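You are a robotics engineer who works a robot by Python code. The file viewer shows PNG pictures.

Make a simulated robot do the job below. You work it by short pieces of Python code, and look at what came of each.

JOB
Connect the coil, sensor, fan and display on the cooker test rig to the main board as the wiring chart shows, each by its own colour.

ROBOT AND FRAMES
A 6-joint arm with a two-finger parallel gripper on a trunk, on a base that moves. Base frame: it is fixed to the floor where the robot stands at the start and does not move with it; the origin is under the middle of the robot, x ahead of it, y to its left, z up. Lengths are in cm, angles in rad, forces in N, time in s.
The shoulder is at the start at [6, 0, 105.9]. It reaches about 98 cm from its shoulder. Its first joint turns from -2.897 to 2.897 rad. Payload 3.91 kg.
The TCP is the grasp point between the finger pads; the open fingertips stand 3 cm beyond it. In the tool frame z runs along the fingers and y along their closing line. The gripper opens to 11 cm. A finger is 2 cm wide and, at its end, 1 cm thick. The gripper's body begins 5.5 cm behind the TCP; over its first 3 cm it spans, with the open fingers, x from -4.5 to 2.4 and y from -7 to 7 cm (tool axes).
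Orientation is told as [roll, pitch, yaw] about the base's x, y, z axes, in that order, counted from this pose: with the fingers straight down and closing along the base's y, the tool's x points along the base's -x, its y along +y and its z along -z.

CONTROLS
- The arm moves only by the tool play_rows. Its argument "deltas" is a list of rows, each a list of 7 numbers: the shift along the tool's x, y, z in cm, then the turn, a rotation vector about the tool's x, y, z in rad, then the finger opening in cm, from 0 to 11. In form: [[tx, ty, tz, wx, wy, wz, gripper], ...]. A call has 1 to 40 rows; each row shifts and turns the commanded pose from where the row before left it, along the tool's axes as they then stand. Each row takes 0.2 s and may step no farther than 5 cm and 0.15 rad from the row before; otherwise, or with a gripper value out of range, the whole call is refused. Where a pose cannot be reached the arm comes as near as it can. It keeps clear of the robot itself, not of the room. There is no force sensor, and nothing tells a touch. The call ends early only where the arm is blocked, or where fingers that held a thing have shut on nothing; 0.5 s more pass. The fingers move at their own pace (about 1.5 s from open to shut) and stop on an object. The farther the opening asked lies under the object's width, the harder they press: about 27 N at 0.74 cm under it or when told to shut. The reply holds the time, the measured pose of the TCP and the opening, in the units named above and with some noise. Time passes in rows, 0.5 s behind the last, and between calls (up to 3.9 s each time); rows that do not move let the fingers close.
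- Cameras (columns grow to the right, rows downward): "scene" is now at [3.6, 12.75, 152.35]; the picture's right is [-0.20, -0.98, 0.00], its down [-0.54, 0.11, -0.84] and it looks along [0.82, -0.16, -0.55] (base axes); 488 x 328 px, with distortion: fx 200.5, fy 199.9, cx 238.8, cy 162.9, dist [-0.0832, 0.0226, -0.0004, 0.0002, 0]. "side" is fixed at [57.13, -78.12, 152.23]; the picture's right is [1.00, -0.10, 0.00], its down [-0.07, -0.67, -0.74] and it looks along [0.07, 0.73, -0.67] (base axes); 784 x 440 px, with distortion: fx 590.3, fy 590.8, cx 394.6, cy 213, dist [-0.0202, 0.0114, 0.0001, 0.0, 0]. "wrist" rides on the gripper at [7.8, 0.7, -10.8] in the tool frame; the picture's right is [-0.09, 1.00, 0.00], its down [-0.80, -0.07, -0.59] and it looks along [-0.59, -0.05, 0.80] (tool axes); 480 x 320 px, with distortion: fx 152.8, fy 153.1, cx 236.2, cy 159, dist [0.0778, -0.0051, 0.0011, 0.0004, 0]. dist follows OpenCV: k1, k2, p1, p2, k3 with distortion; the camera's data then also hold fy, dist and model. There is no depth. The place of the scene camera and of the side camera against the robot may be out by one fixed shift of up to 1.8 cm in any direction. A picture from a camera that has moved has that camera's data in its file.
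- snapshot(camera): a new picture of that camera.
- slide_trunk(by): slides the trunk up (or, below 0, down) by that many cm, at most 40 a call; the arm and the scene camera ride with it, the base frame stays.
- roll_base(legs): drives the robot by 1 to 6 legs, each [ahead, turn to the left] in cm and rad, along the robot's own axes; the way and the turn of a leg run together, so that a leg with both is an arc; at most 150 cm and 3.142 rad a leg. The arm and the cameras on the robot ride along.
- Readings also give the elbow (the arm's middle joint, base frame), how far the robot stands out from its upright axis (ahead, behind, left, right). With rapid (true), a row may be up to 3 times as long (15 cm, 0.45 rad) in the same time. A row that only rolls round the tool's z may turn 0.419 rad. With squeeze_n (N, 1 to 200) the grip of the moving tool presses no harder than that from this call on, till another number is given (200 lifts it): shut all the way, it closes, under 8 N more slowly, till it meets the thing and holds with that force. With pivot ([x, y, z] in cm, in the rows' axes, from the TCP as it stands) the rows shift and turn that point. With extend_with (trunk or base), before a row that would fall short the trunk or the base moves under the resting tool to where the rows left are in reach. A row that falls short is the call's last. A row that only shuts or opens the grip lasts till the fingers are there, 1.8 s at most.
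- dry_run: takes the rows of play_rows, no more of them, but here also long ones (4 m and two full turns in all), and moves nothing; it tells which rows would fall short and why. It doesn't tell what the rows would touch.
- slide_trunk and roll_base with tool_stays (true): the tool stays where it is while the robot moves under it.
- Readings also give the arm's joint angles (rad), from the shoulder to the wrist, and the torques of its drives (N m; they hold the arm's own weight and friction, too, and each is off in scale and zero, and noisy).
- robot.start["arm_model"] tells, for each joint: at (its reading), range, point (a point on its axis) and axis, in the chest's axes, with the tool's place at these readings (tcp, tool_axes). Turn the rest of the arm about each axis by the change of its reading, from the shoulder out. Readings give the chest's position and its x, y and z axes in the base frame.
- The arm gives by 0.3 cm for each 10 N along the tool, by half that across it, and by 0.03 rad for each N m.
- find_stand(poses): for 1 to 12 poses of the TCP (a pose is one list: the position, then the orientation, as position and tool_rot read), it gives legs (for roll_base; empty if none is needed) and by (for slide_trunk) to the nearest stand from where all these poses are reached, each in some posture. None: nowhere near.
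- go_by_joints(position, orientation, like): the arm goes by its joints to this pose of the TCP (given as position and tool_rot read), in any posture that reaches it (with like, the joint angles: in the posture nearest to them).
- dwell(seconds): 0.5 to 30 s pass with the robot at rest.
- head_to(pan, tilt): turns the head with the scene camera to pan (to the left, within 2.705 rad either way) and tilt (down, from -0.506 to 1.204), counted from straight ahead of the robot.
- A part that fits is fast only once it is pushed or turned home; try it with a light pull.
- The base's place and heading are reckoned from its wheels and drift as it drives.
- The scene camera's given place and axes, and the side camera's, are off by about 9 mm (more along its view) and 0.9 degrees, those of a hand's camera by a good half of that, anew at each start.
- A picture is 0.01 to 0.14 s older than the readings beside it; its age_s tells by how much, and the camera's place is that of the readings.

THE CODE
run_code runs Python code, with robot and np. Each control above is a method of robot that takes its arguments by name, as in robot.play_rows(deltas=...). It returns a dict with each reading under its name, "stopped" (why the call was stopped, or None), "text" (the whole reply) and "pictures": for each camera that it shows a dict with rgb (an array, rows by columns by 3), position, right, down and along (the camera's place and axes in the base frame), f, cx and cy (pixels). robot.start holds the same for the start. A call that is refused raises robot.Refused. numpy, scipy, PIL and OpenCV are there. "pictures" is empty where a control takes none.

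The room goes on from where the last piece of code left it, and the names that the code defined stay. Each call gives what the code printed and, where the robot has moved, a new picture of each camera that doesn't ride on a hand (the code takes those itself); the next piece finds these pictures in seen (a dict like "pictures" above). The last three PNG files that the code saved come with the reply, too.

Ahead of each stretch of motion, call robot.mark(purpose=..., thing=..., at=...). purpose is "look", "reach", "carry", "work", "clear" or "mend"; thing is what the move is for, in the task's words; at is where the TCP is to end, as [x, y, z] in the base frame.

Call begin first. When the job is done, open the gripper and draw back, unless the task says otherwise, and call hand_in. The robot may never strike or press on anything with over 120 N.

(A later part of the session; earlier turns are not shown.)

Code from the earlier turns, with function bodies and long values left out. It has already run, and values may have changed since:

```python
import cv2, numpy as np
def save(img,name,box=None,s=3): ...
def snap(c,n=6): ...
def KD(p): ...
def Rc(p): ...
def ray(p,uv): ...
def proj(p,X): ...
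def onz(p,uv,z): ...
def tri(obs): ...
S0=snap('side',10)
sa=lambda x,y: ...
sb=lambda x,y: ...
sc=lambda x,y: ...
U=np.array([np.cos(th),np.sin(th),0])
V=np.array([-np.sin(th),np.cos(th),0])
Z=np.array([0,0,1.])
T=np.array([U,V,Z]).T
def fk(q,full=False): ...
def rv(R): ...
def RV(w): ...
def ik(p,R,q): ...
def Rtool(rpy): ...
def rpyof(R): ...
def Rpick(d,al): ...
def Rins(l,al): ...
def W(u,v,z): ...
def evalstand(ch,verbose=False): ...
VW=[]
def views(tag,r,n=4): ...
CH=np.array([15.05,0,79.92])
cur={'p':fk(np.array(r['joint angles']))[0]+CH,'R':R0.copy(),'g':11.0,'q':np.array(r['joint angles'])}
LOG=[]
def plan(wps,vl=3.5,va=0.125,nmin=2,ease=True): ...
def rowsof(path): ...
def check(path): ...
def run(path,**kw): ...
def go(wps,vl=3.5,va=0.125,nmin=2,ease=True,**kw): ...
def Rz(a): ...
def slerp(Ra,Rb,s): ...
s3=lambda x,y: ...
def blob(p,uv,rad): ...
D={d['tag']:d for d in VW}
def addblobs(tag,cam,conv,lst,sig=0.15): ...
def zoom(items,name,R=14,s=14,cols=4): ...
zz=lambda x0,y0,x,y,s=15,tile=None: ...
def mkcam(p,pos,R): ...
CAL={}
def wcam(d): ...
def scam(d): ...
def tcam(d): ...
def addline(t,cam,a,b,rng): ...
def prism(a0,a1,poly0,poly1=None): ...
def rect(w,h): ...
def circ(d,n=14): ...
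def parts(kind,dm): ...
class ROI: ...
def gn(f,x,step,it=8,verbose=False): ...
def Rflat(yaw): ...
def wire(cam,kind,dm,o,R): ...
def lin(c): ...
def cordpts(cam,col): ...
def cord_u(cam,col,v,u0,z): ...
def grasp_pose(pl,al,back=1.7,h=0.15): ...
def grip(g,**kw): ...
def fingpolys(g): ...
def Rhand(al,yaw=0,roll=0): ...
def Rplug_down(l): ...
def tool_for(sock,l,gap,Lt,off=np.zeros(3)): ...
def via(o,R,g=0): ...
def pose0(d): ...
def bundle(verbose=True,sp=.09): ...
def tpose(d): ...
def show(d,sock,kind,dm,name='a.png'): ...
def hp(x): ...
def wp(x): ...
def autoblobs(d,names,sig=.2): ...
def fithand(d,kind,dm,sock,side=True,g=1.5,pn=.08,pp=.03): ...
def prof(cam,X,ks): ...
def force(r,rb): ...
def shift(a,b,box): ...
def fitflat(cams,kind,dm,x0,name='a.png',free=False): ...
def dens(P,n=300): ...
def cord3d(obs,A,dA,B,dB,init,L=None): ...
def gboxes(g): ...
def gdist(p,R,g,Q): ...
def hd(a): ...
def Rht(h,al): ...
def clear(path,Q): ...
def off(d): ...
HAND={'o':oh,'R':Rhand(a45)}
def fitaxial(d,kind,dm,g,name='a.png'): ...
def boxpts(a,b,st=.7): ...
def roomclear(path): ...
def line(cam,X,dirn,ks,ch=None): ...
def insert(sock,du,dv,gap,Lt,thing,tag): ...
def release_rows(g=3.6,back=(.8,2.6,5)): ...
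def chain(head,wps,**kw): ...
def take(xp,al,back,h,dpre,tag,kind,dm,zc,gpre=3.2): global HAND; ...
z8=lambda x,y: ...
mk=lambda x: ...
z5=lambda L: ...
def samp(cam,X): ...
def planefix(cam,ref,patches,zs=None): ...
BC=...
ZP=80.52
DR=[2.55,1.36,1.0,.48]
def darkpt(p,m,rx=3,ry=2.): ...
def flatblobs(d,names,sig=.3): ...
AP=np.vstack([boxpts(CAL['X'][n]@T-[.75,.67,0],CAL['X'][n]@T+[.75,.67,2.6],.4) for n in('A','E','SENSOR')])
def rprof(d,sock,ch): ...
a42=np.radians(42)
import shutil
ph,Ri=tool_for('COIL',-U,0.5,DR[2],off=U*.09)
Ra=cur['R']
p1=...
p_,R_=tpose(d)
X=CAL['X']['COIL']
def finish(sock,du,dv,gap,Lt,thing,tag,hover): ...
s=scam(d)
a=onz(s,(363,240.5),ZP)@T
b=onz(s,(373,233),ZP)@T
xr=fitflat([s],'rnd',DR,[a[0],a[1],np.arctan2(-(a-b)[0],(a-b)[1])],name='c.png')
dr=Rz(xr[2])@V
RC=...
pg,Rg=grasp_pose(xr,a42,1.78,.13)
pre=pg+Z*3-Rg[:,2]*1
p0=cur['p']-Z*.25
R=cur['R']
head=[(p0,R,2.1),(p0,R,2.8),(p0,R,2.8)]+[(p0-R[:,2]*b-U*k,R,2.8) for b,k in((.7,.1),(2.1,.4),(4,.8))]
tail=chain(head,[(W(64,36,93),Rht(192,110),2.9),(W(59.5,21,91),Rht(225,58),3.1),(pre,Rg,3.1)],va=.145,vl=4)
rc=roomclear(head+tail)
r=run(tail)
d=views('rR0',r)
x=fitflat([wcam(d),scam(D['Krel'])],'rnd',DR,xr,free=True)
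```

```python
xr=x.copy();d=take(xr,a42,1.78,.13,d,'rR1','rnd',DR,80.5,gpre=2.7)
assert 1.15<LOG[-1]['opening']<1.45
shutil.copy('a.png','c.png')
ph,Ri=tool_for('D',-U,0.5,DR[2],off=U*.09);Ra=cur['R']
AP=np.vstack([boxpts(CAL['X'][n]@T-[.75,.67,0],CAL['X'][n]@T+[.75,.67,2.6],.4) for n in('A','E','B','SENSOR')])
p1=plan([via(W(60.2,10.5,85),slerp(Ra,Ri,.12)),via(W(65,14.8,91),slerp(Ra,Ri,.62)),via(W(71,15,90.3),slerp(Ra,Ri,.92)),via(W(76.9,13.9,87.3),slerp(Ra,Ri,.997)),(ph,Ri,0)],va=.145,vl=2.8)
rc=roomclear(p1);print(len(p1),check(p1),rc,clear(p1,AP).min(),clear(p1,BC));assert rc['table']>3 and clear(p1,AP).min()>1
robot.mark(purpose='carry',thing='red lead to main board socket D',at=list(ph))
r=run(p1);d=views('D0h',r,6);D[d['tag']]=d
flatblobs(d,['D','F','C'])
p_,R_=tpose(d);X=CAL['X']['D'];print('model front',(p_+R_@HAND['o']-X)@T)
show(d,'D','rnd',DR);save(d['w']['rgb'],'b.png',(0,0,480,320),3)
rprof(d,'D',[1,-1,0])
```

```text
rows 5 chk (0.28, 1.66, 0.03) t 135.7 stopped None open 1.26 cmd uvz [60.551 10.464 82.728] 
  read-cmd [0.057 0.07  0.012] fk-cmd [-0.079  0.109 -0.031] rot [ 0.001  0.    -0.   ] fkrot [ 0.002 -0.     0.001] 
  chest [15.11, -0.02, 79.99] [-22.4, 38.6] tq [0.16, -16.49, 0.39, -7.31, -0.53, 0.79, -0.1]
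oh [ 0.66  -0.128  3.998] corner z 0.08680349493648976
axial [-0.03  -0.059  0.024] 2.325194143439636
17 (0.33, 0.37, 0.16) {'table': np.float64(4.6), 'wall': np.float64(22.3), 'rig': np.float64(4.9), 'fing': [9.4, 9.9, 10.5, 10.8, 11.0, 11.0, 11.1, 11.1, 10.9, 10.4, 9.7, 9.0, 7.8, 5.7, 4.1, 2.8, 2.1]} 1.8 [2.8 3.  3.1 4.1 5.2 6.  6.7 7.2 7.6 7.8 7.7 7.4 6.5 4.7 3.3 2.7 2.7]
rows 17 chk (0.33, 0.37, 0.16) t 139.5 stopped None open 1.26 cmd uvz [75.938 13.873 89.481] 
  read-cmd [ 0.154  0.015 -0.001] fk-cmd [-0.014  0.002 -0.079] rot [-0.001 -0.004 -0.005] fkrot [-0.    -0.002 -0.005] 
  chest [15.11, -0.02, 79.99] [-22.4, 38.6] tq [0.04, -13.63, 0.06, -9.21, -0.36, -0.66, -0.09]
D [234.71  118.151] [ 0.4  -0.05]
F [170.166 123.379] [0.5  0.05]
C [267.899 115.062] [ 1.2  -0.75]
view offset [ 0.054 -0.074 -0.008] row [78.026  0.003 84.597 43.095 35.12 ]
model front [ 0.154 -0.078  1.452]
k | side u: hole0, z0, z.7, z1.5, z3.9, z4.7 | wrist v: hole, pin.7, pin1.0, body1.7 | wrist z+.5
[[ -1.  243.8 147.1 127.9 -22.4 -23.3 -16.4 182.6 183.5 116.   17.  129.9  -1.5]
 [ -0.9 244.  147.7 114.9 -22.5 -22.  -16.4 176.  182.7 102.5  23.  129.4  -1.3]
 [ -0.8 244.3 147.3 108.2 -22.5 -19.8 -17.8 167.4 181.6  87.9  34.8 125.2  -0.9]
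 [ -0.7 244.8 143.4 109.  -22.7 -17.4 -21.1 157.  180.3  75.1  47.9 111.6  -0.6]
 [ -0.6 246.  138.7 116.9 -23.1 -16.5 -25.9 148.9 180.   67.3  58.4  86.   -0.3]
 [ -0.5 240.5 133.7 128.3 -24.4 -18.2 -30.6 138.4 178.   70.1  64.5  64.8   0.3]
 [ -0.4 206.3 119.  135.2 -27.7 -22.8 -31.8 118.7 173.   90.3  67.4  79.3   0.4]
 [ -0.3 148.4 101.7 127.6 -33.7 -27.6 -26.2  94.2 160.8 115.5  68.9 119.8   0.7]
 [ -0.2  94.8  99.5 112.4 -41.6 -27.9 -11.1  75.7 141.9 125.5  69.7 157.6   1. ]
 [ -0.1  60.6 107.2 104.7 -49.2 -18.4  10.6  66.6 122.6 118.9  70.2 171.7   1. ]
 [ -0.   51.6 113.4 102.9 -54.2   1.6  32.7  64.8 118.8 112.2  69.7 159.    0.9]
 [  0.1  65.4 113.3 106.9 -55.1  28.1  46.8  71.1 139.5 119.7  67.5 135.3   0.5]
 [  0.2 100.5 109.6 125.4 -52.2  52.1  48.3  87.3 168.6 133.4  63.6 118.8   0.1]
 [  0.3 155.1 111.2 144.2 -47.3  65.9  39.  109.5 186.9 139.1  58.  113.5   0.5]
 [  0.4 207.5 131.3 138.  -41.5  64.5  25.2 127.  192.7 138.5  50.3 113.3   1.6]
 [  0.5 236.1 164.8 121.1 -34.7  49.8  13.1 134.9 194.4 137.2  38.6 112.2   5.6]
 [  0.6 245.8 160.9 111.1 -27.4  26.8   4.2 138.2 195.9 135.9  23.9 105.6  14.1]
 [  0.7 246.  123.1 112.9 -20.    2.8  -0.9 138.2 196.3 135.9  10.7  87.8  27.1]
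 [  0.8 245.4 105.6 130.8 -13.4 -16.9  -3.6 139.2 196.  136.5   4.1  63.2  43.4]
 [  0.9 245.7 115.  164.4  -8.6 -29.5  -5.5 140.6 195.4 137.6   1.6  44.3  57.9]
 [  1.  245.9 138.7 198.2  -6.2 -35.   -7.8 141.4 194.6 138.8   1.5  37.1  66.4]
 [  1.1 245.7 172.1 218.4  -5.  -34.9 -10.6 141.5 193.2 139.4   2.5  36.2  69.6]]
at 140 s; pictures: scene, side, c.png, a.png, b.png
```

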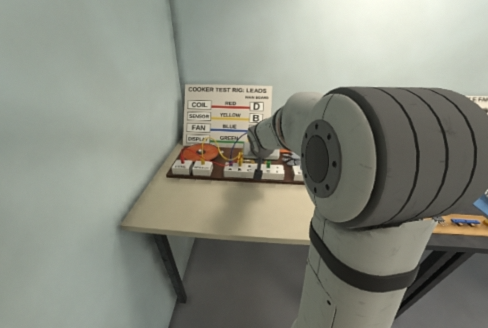

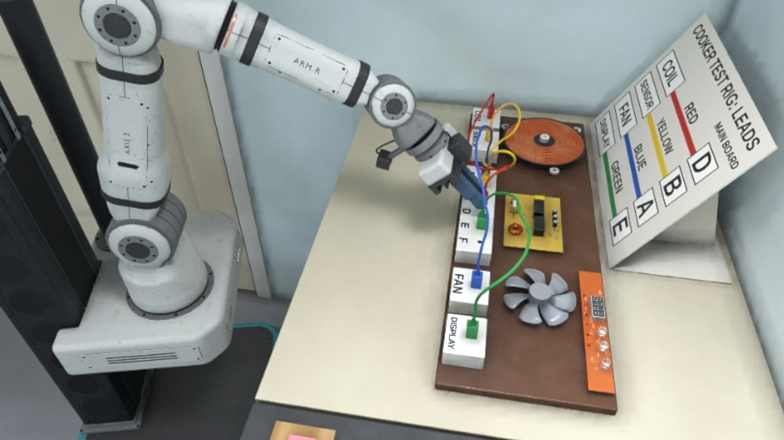

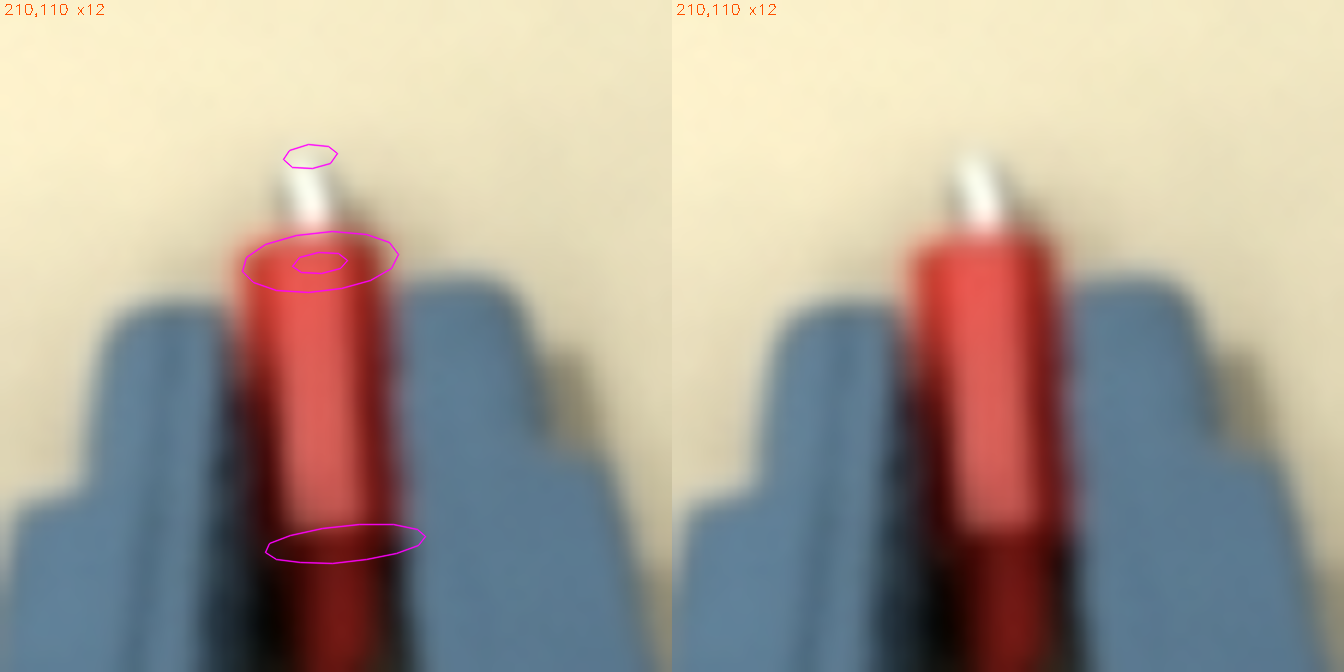

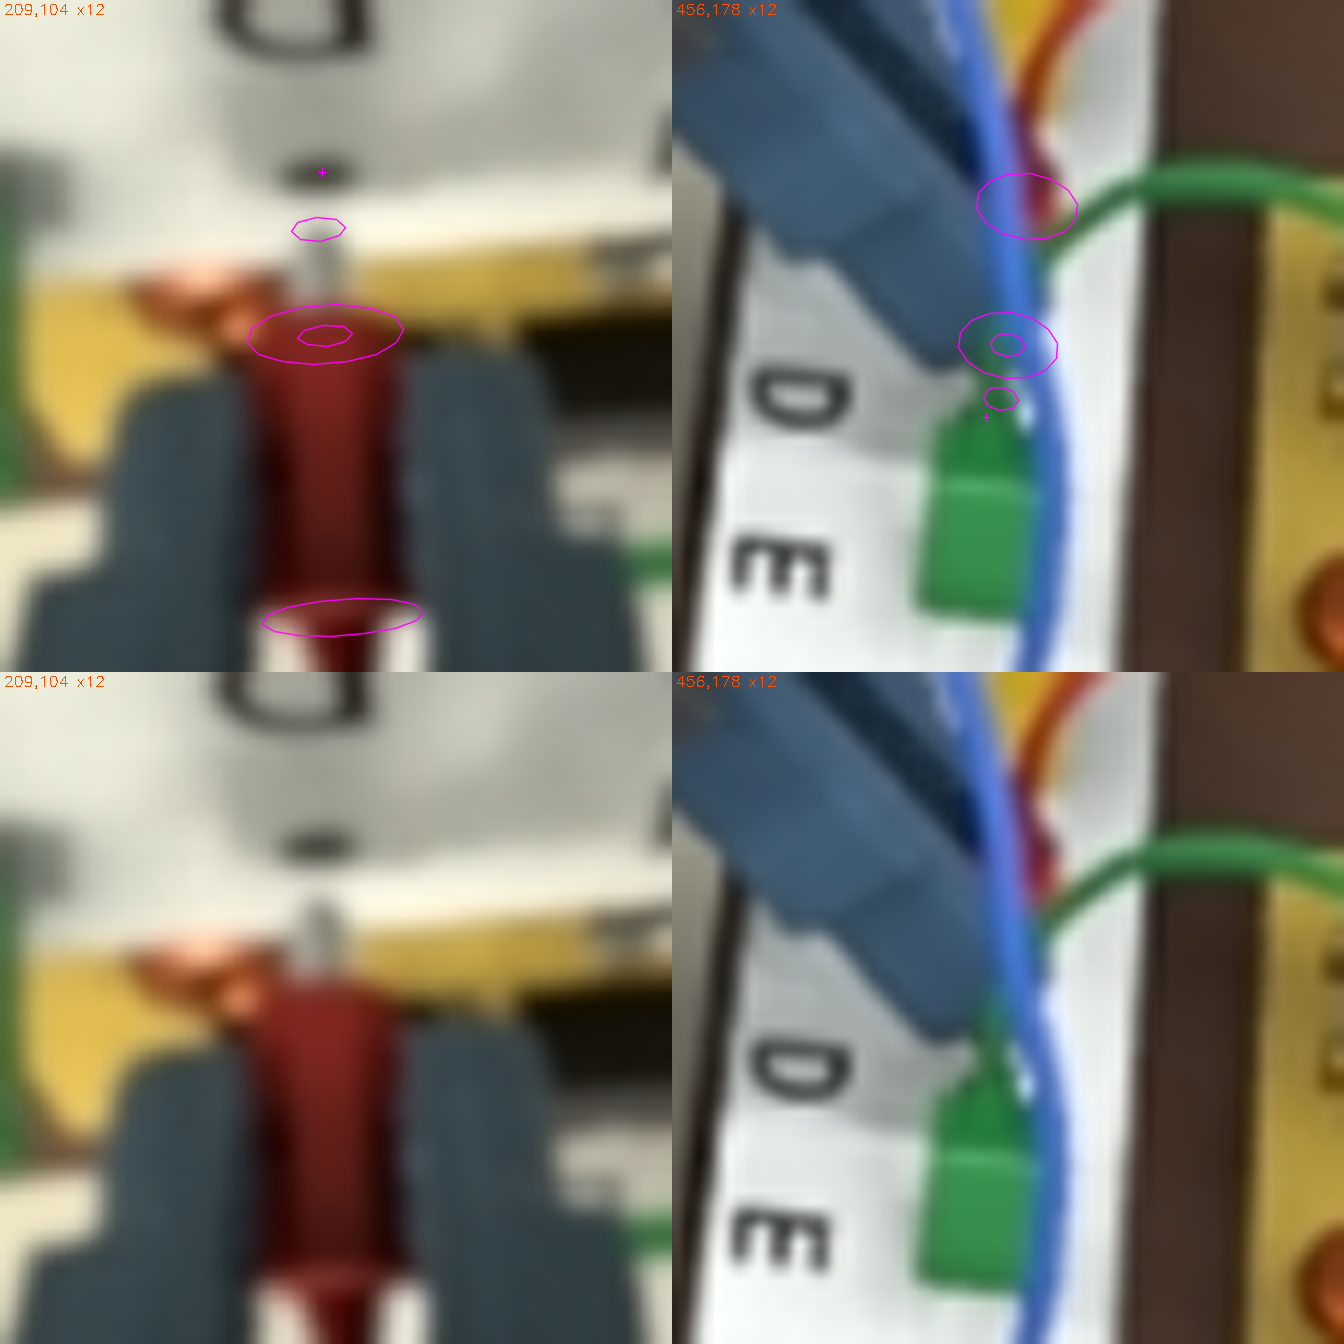

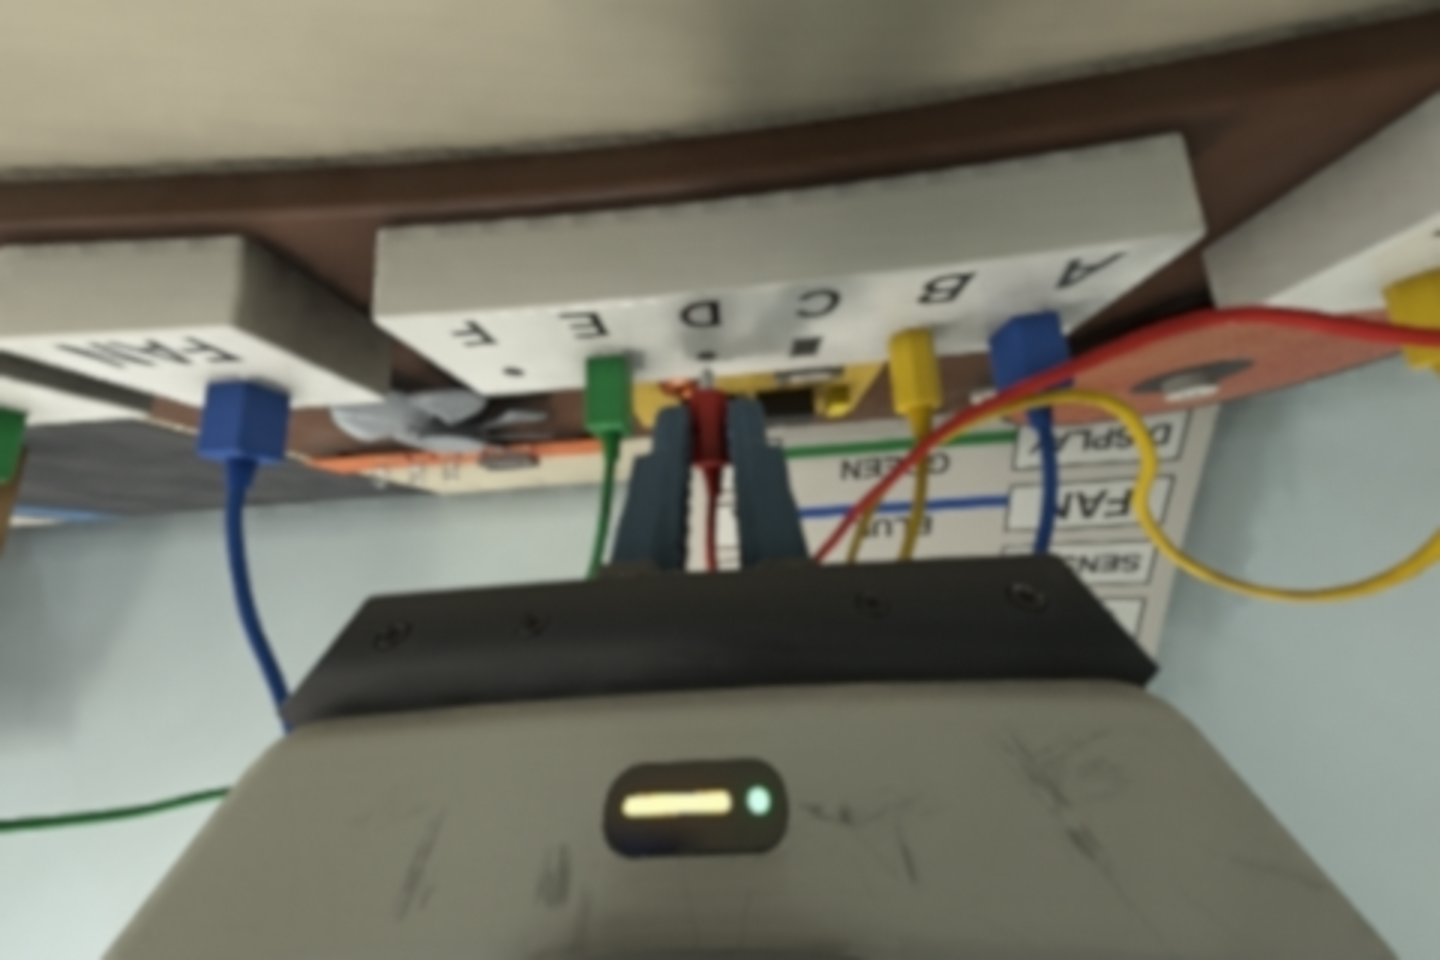

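```python
d,ok=finish('D',.01,0,.47,1.03,'red plug into socket D','Dd',d)
save(d['w']['rgb'],'b.png',(0,0,480,320),3);save(d['s']['rgb'],'c.png',(430,85,550,240),8)
```

```text
rows 6 chk (0.59, 0.34, 0.02) t 141.0 stopped None open 1.26 cmd uvz [75.948 13.873 88.461] 
  read-cmd [0.106 0.077 0.279] fk-cmd [0.001 0.093 0.155] rot [-0.002 -0.008 -0.007] fkrot [-0.    -0.007 -0.004] 
  chest [15.11, 0.01, 79.98] [-22.4, 38.6] tq [0.08, -11.27, 0.51, -6.88, -0.24, -0.24, -0.07]
ENTER lag 0.23 force [ 0.387  0.329 -4.415]
rows 5 chk (0.58, 0.32, 0.02) t 142.3 stopped None open 1.26 cmd uvz [75.948 13.873 87.381] 
  read-cmd [0.006 0.143 0.659] fk-cmd [0.03  0.084 0.567] rot [-0.001 -0.016 -0.002] fkrot [-0.001 -0.016 -0.003] 
  chest [15.09, 0.01, 79.97] [-22.4, 38.6] tq [-0.2, -7.52, 0.5, -4.36, 0.01, 0.43, -0.1]
PRESS force [  1.16    0.862 -10.515] travel [ 0.054  0.081 -1.454]
rows 4 chk (0.58, 0.32, 0.04) t 143.1 stopped None open 1.26 cmd uvz [75.948 13.873 88.249] 
  read-cmd [ 0.023  0.003 -0.169] fk-cmd [-0.032 -0.02  -0.202] rot [-0.001  0.003 -0.005] fkrot [-0.002  0.003 -0.006] 
  chest [15.06, -0.07, 80.02] [-22.4, 38.6] tq [0.61, -16.87, 0.62, -12.23, -0.45, -1.32, -0.08]
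PULL force [ 0.168 -0.842  5.773] rise [-0.062 -0.104  0.098]
front [ 0.114 -0.08   0.035] slip (array([0.009, 0.117]), 0.997) press->pull (array([0.162, 0.404]), 0.997)
at 143 s; pictures: scene, side, a.png, b.png, c.png
```

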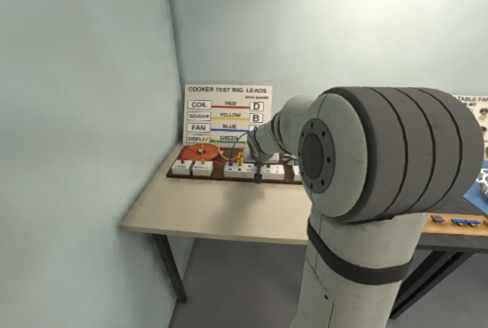

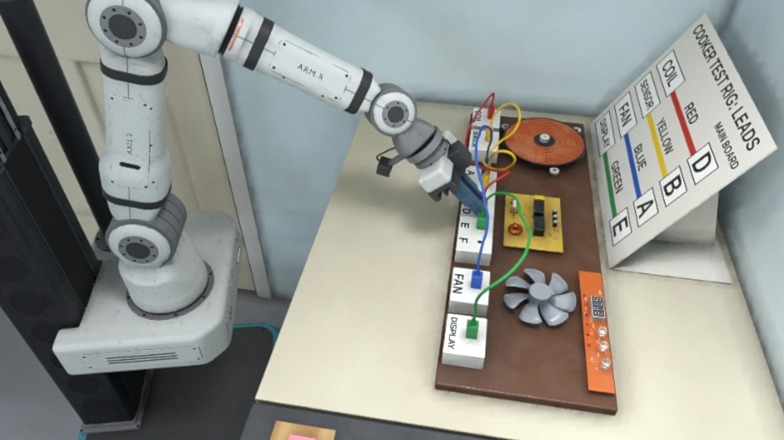

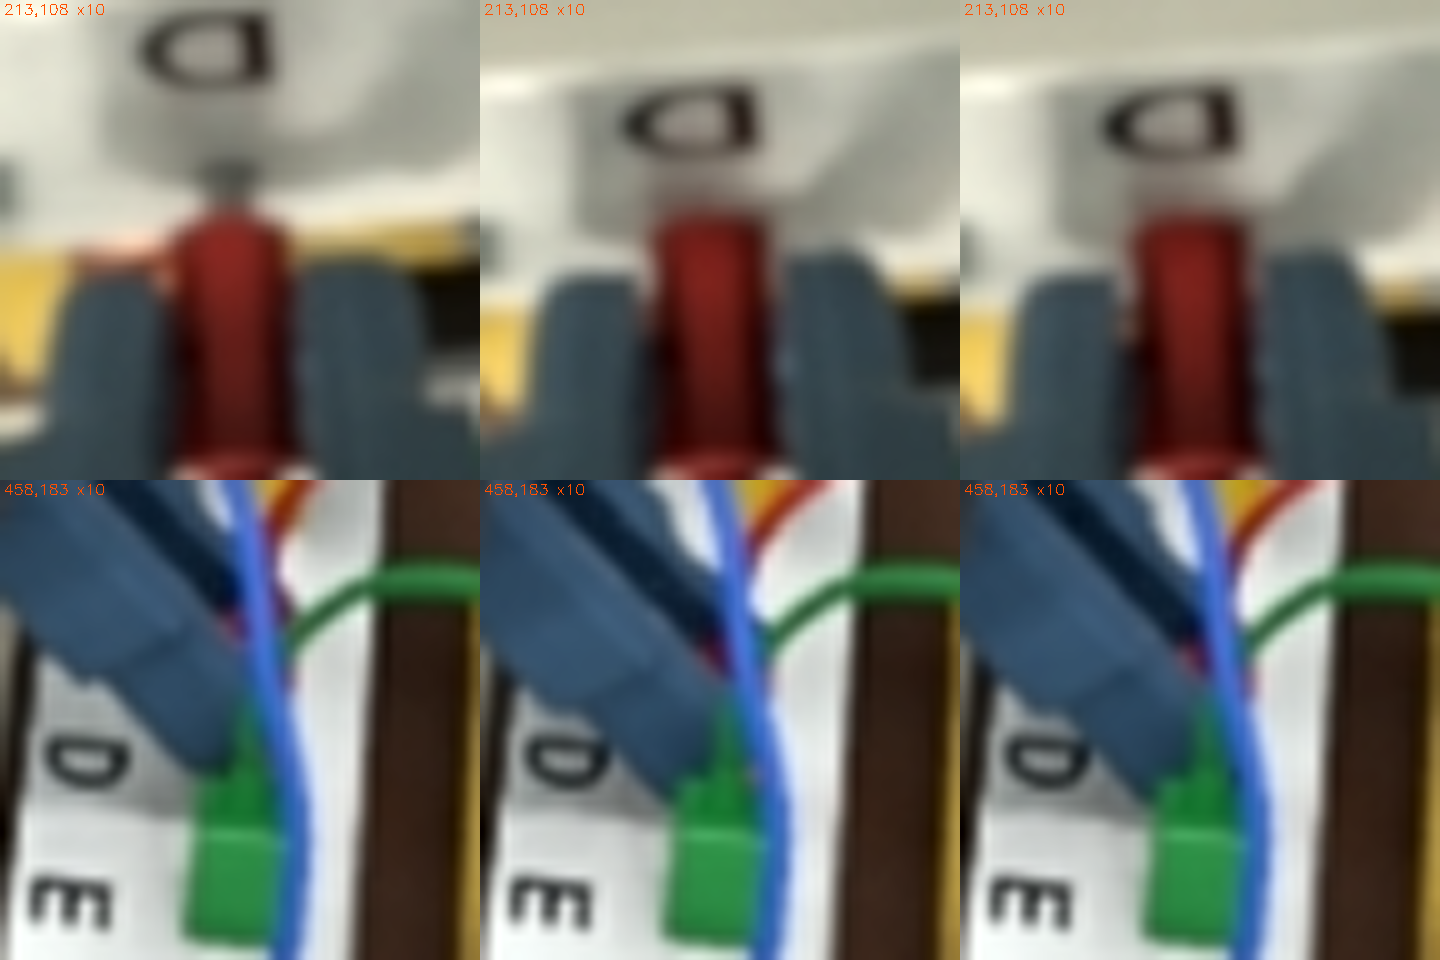

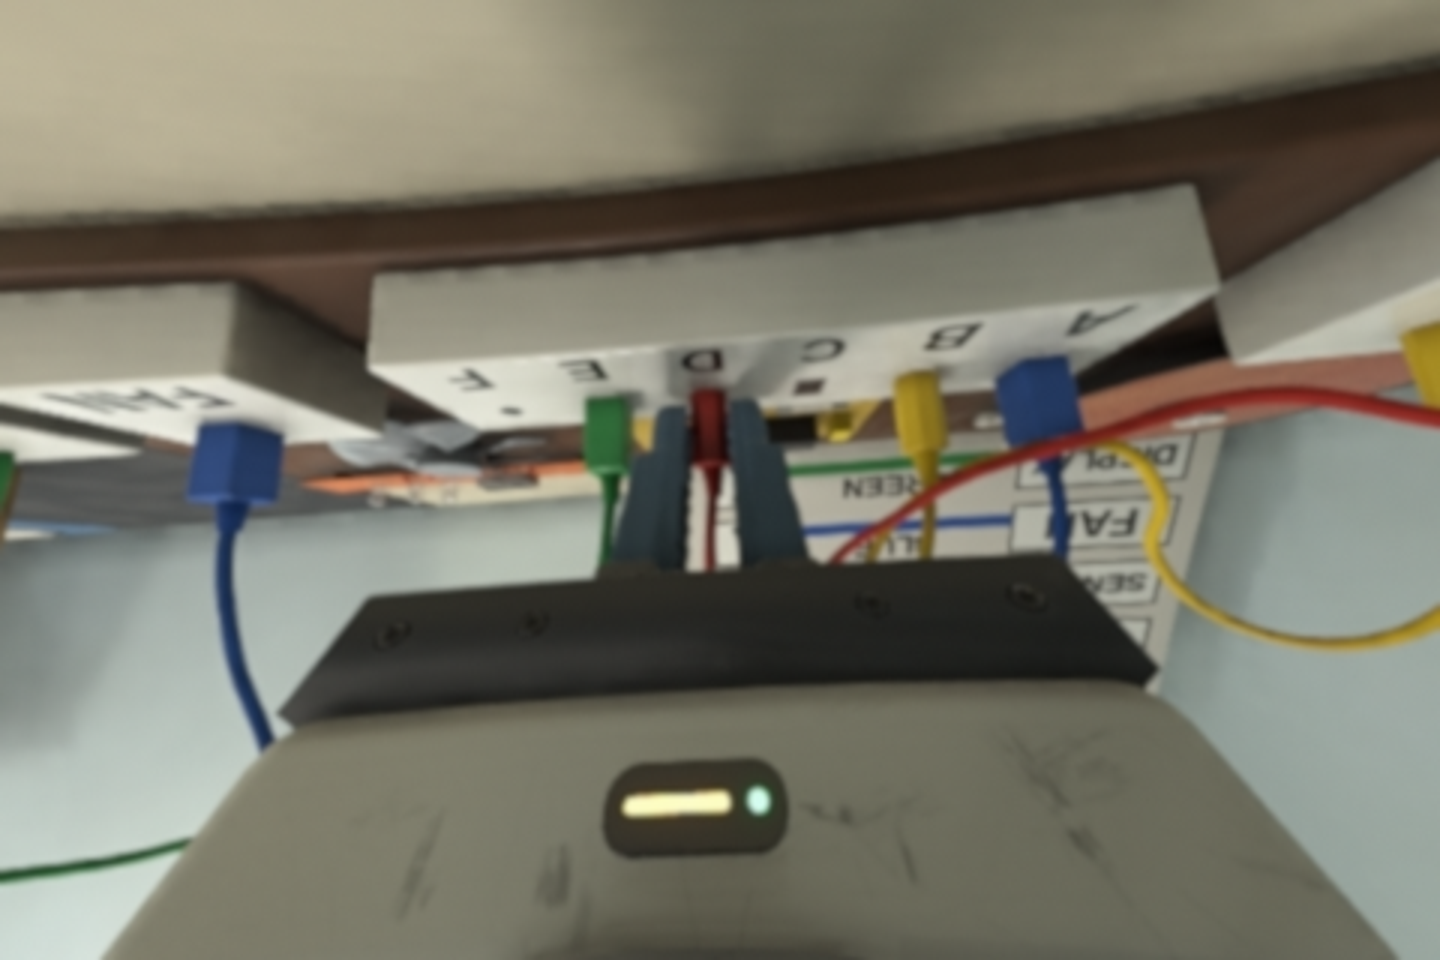

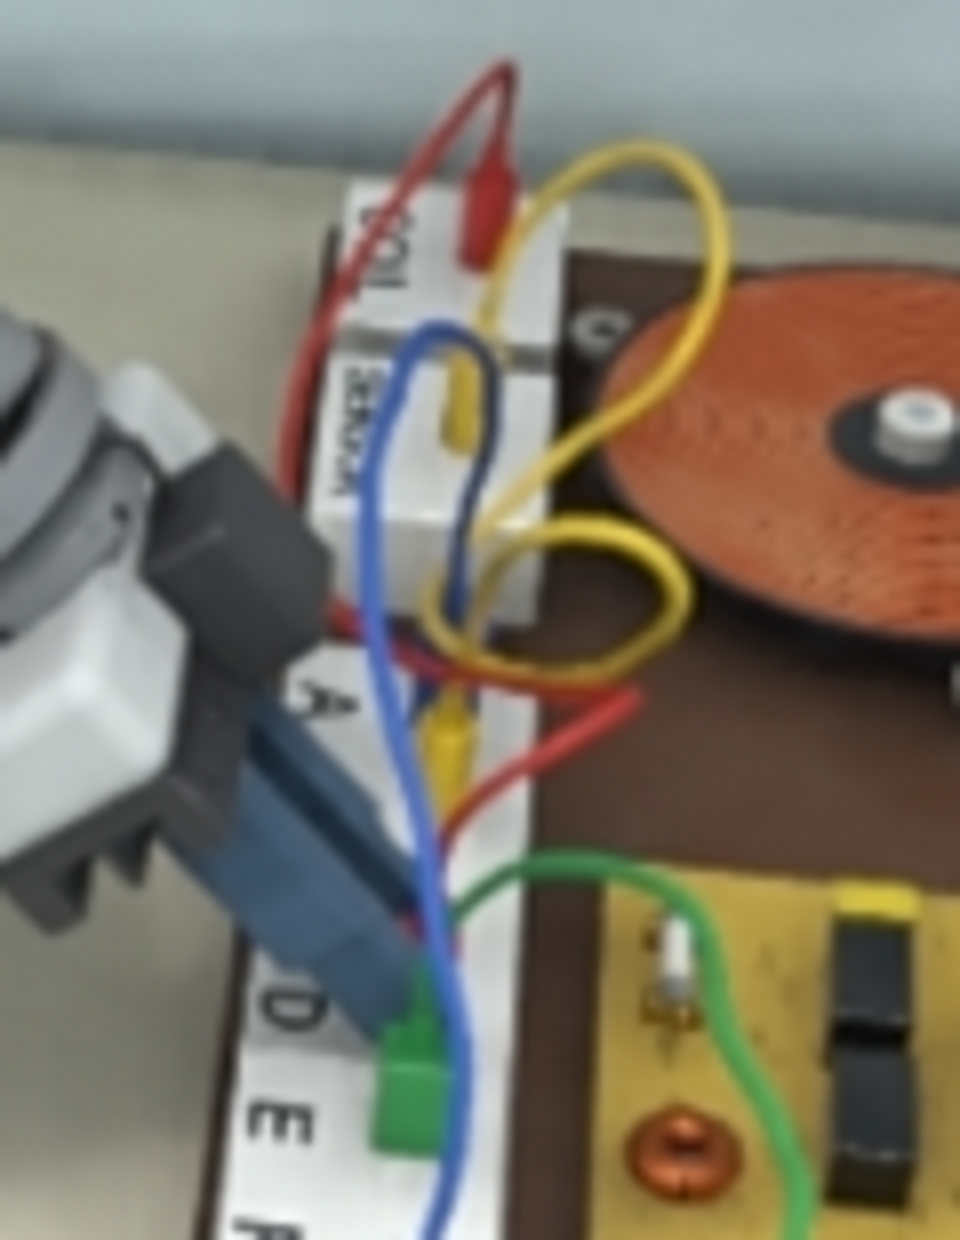

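```python
p0=cur['p']-Z*.22;R=cur['R']
head=[(p0,R,2.0),(p0,R,2.4),(p0,R,2.4)]+[(p0-R[:,2]*b-U*k,R,2.4) for b,k in((.7,.1),(2.1,.4),(4,.9))]
tail=chain(head,[(W(67,13.8,95),Rht(180,129),5),(W(59,13.5,100),Rht(180,122),11)],vl=2.6,ease=False)
path=head+tail;print(len(path),check(path),clear(path,BC),clear(path,AP))
robot.mark(purpose='clear',thing='red plug in socket D',at=list(path[-1][0]))
r=run(path);d=views('end',r,8)
save(d['w']['rgb'],'a.png',(40,60,440,200),4);save(d['s']['rgb'],'b.png',(420,80,630,420),4)
for n,box in dict(board=(440,370,620,415),chart=(620,40,760,240),fan=(535,270,610,330),neighbour=(265,415,340,438)).items(): print(n,shift(S0,d['s'],box))
```

```text
13 (0.52, 0.33, 0.08) [ 3.7  3.7  3.7  3.7  4.   4.7  5.8  7.4  9.1 10.1 11.5 13.2 14.9] [ 0.8  0.6  0.6  0.6  1.1  3.2  5.4  7.7 10.  12.3 14.6 16.9 19.2]
rows 13 chk (0.52, 0.33, 0.08) t 146.4 stopped None open 10.94 cmd uvz [ 59.   13.5 100. ] 
  read-cmd [-0.031  0.069  0.13 ] fk-cmd [-0.056  0.072  0.015] rot [-0.003 -0.003 -0.002] fkrot [-0.002 -0.005 -0.002] 
  chest [15.03, -0.06, 80.04] [-22.4, 38.6] tq [0.8, -4.05, 0.69, -10.06, -0.29, -0.43, -0.16]
board (array([-0.011, -0.007]), 1.0)
chart (array([-0.004, -0.01 ]), 0.999)
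fan (array([0.003, 0.005]), 1.0)
neighbour (array([ 0.005, -0.009]), 1.0)
at 146 s; pictures: scene, side, a.png, b.png
```

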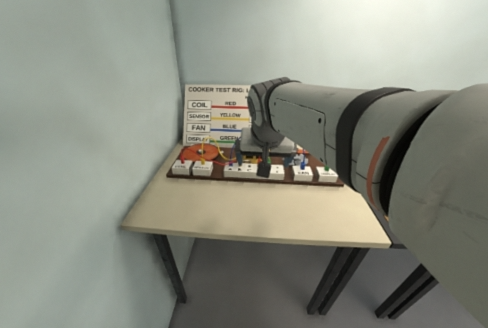

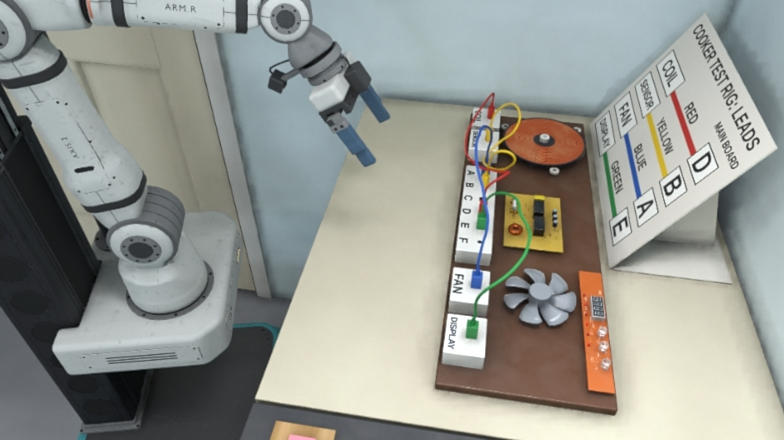

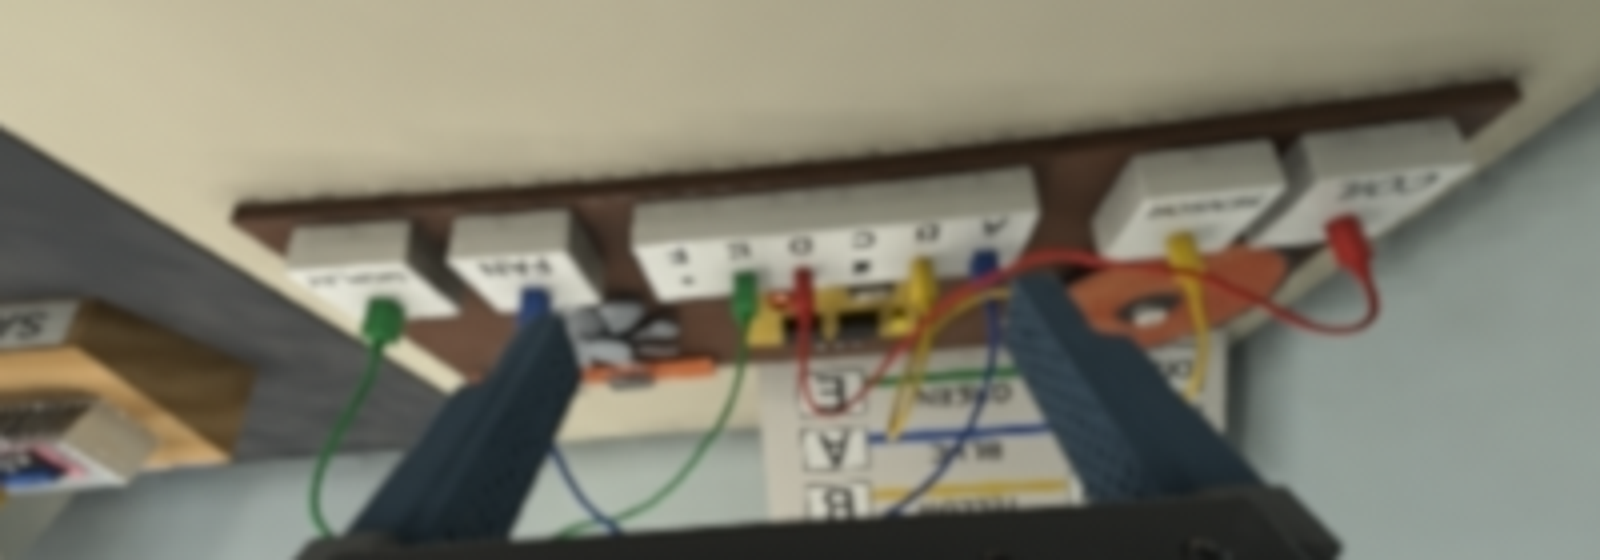

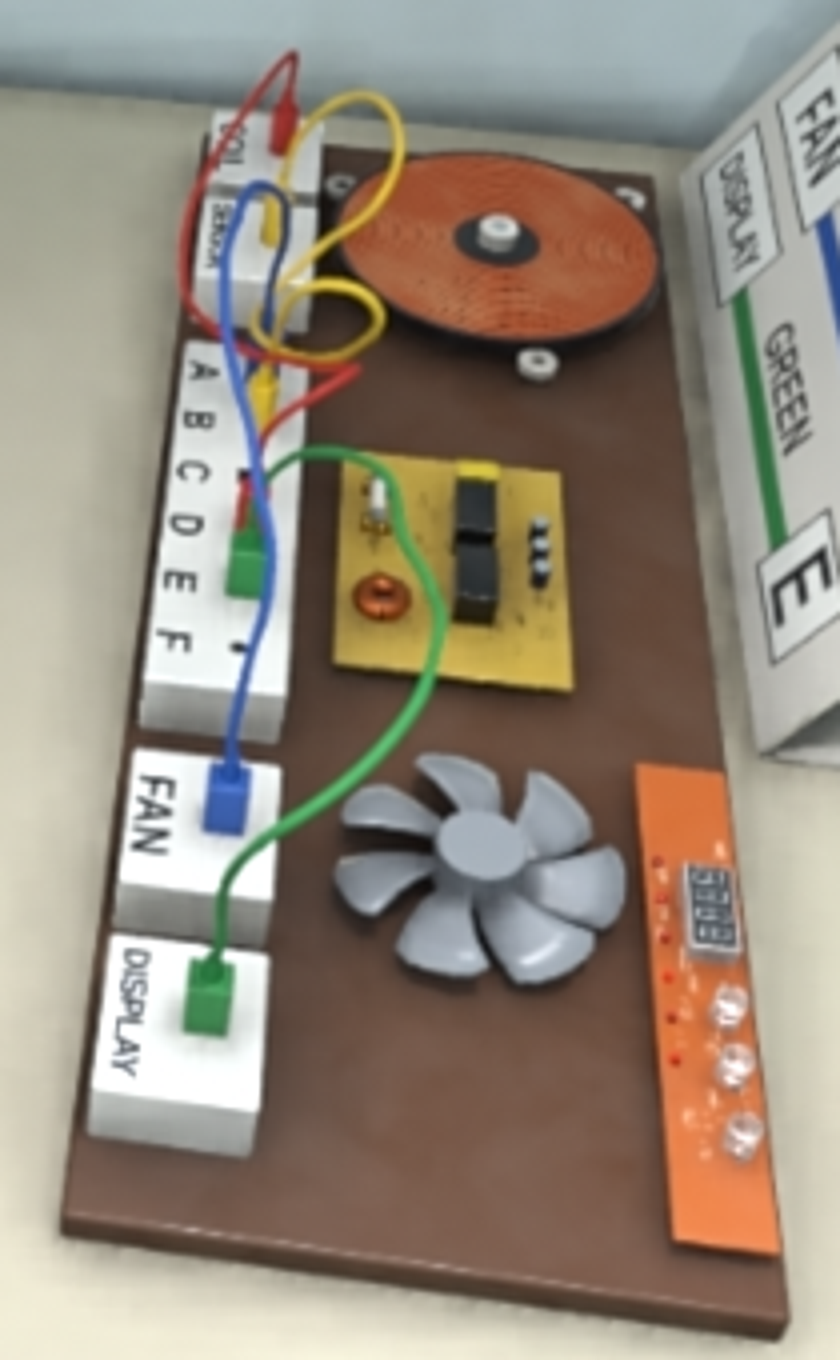

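Request:
hand_in()

```text
Handed in.
```

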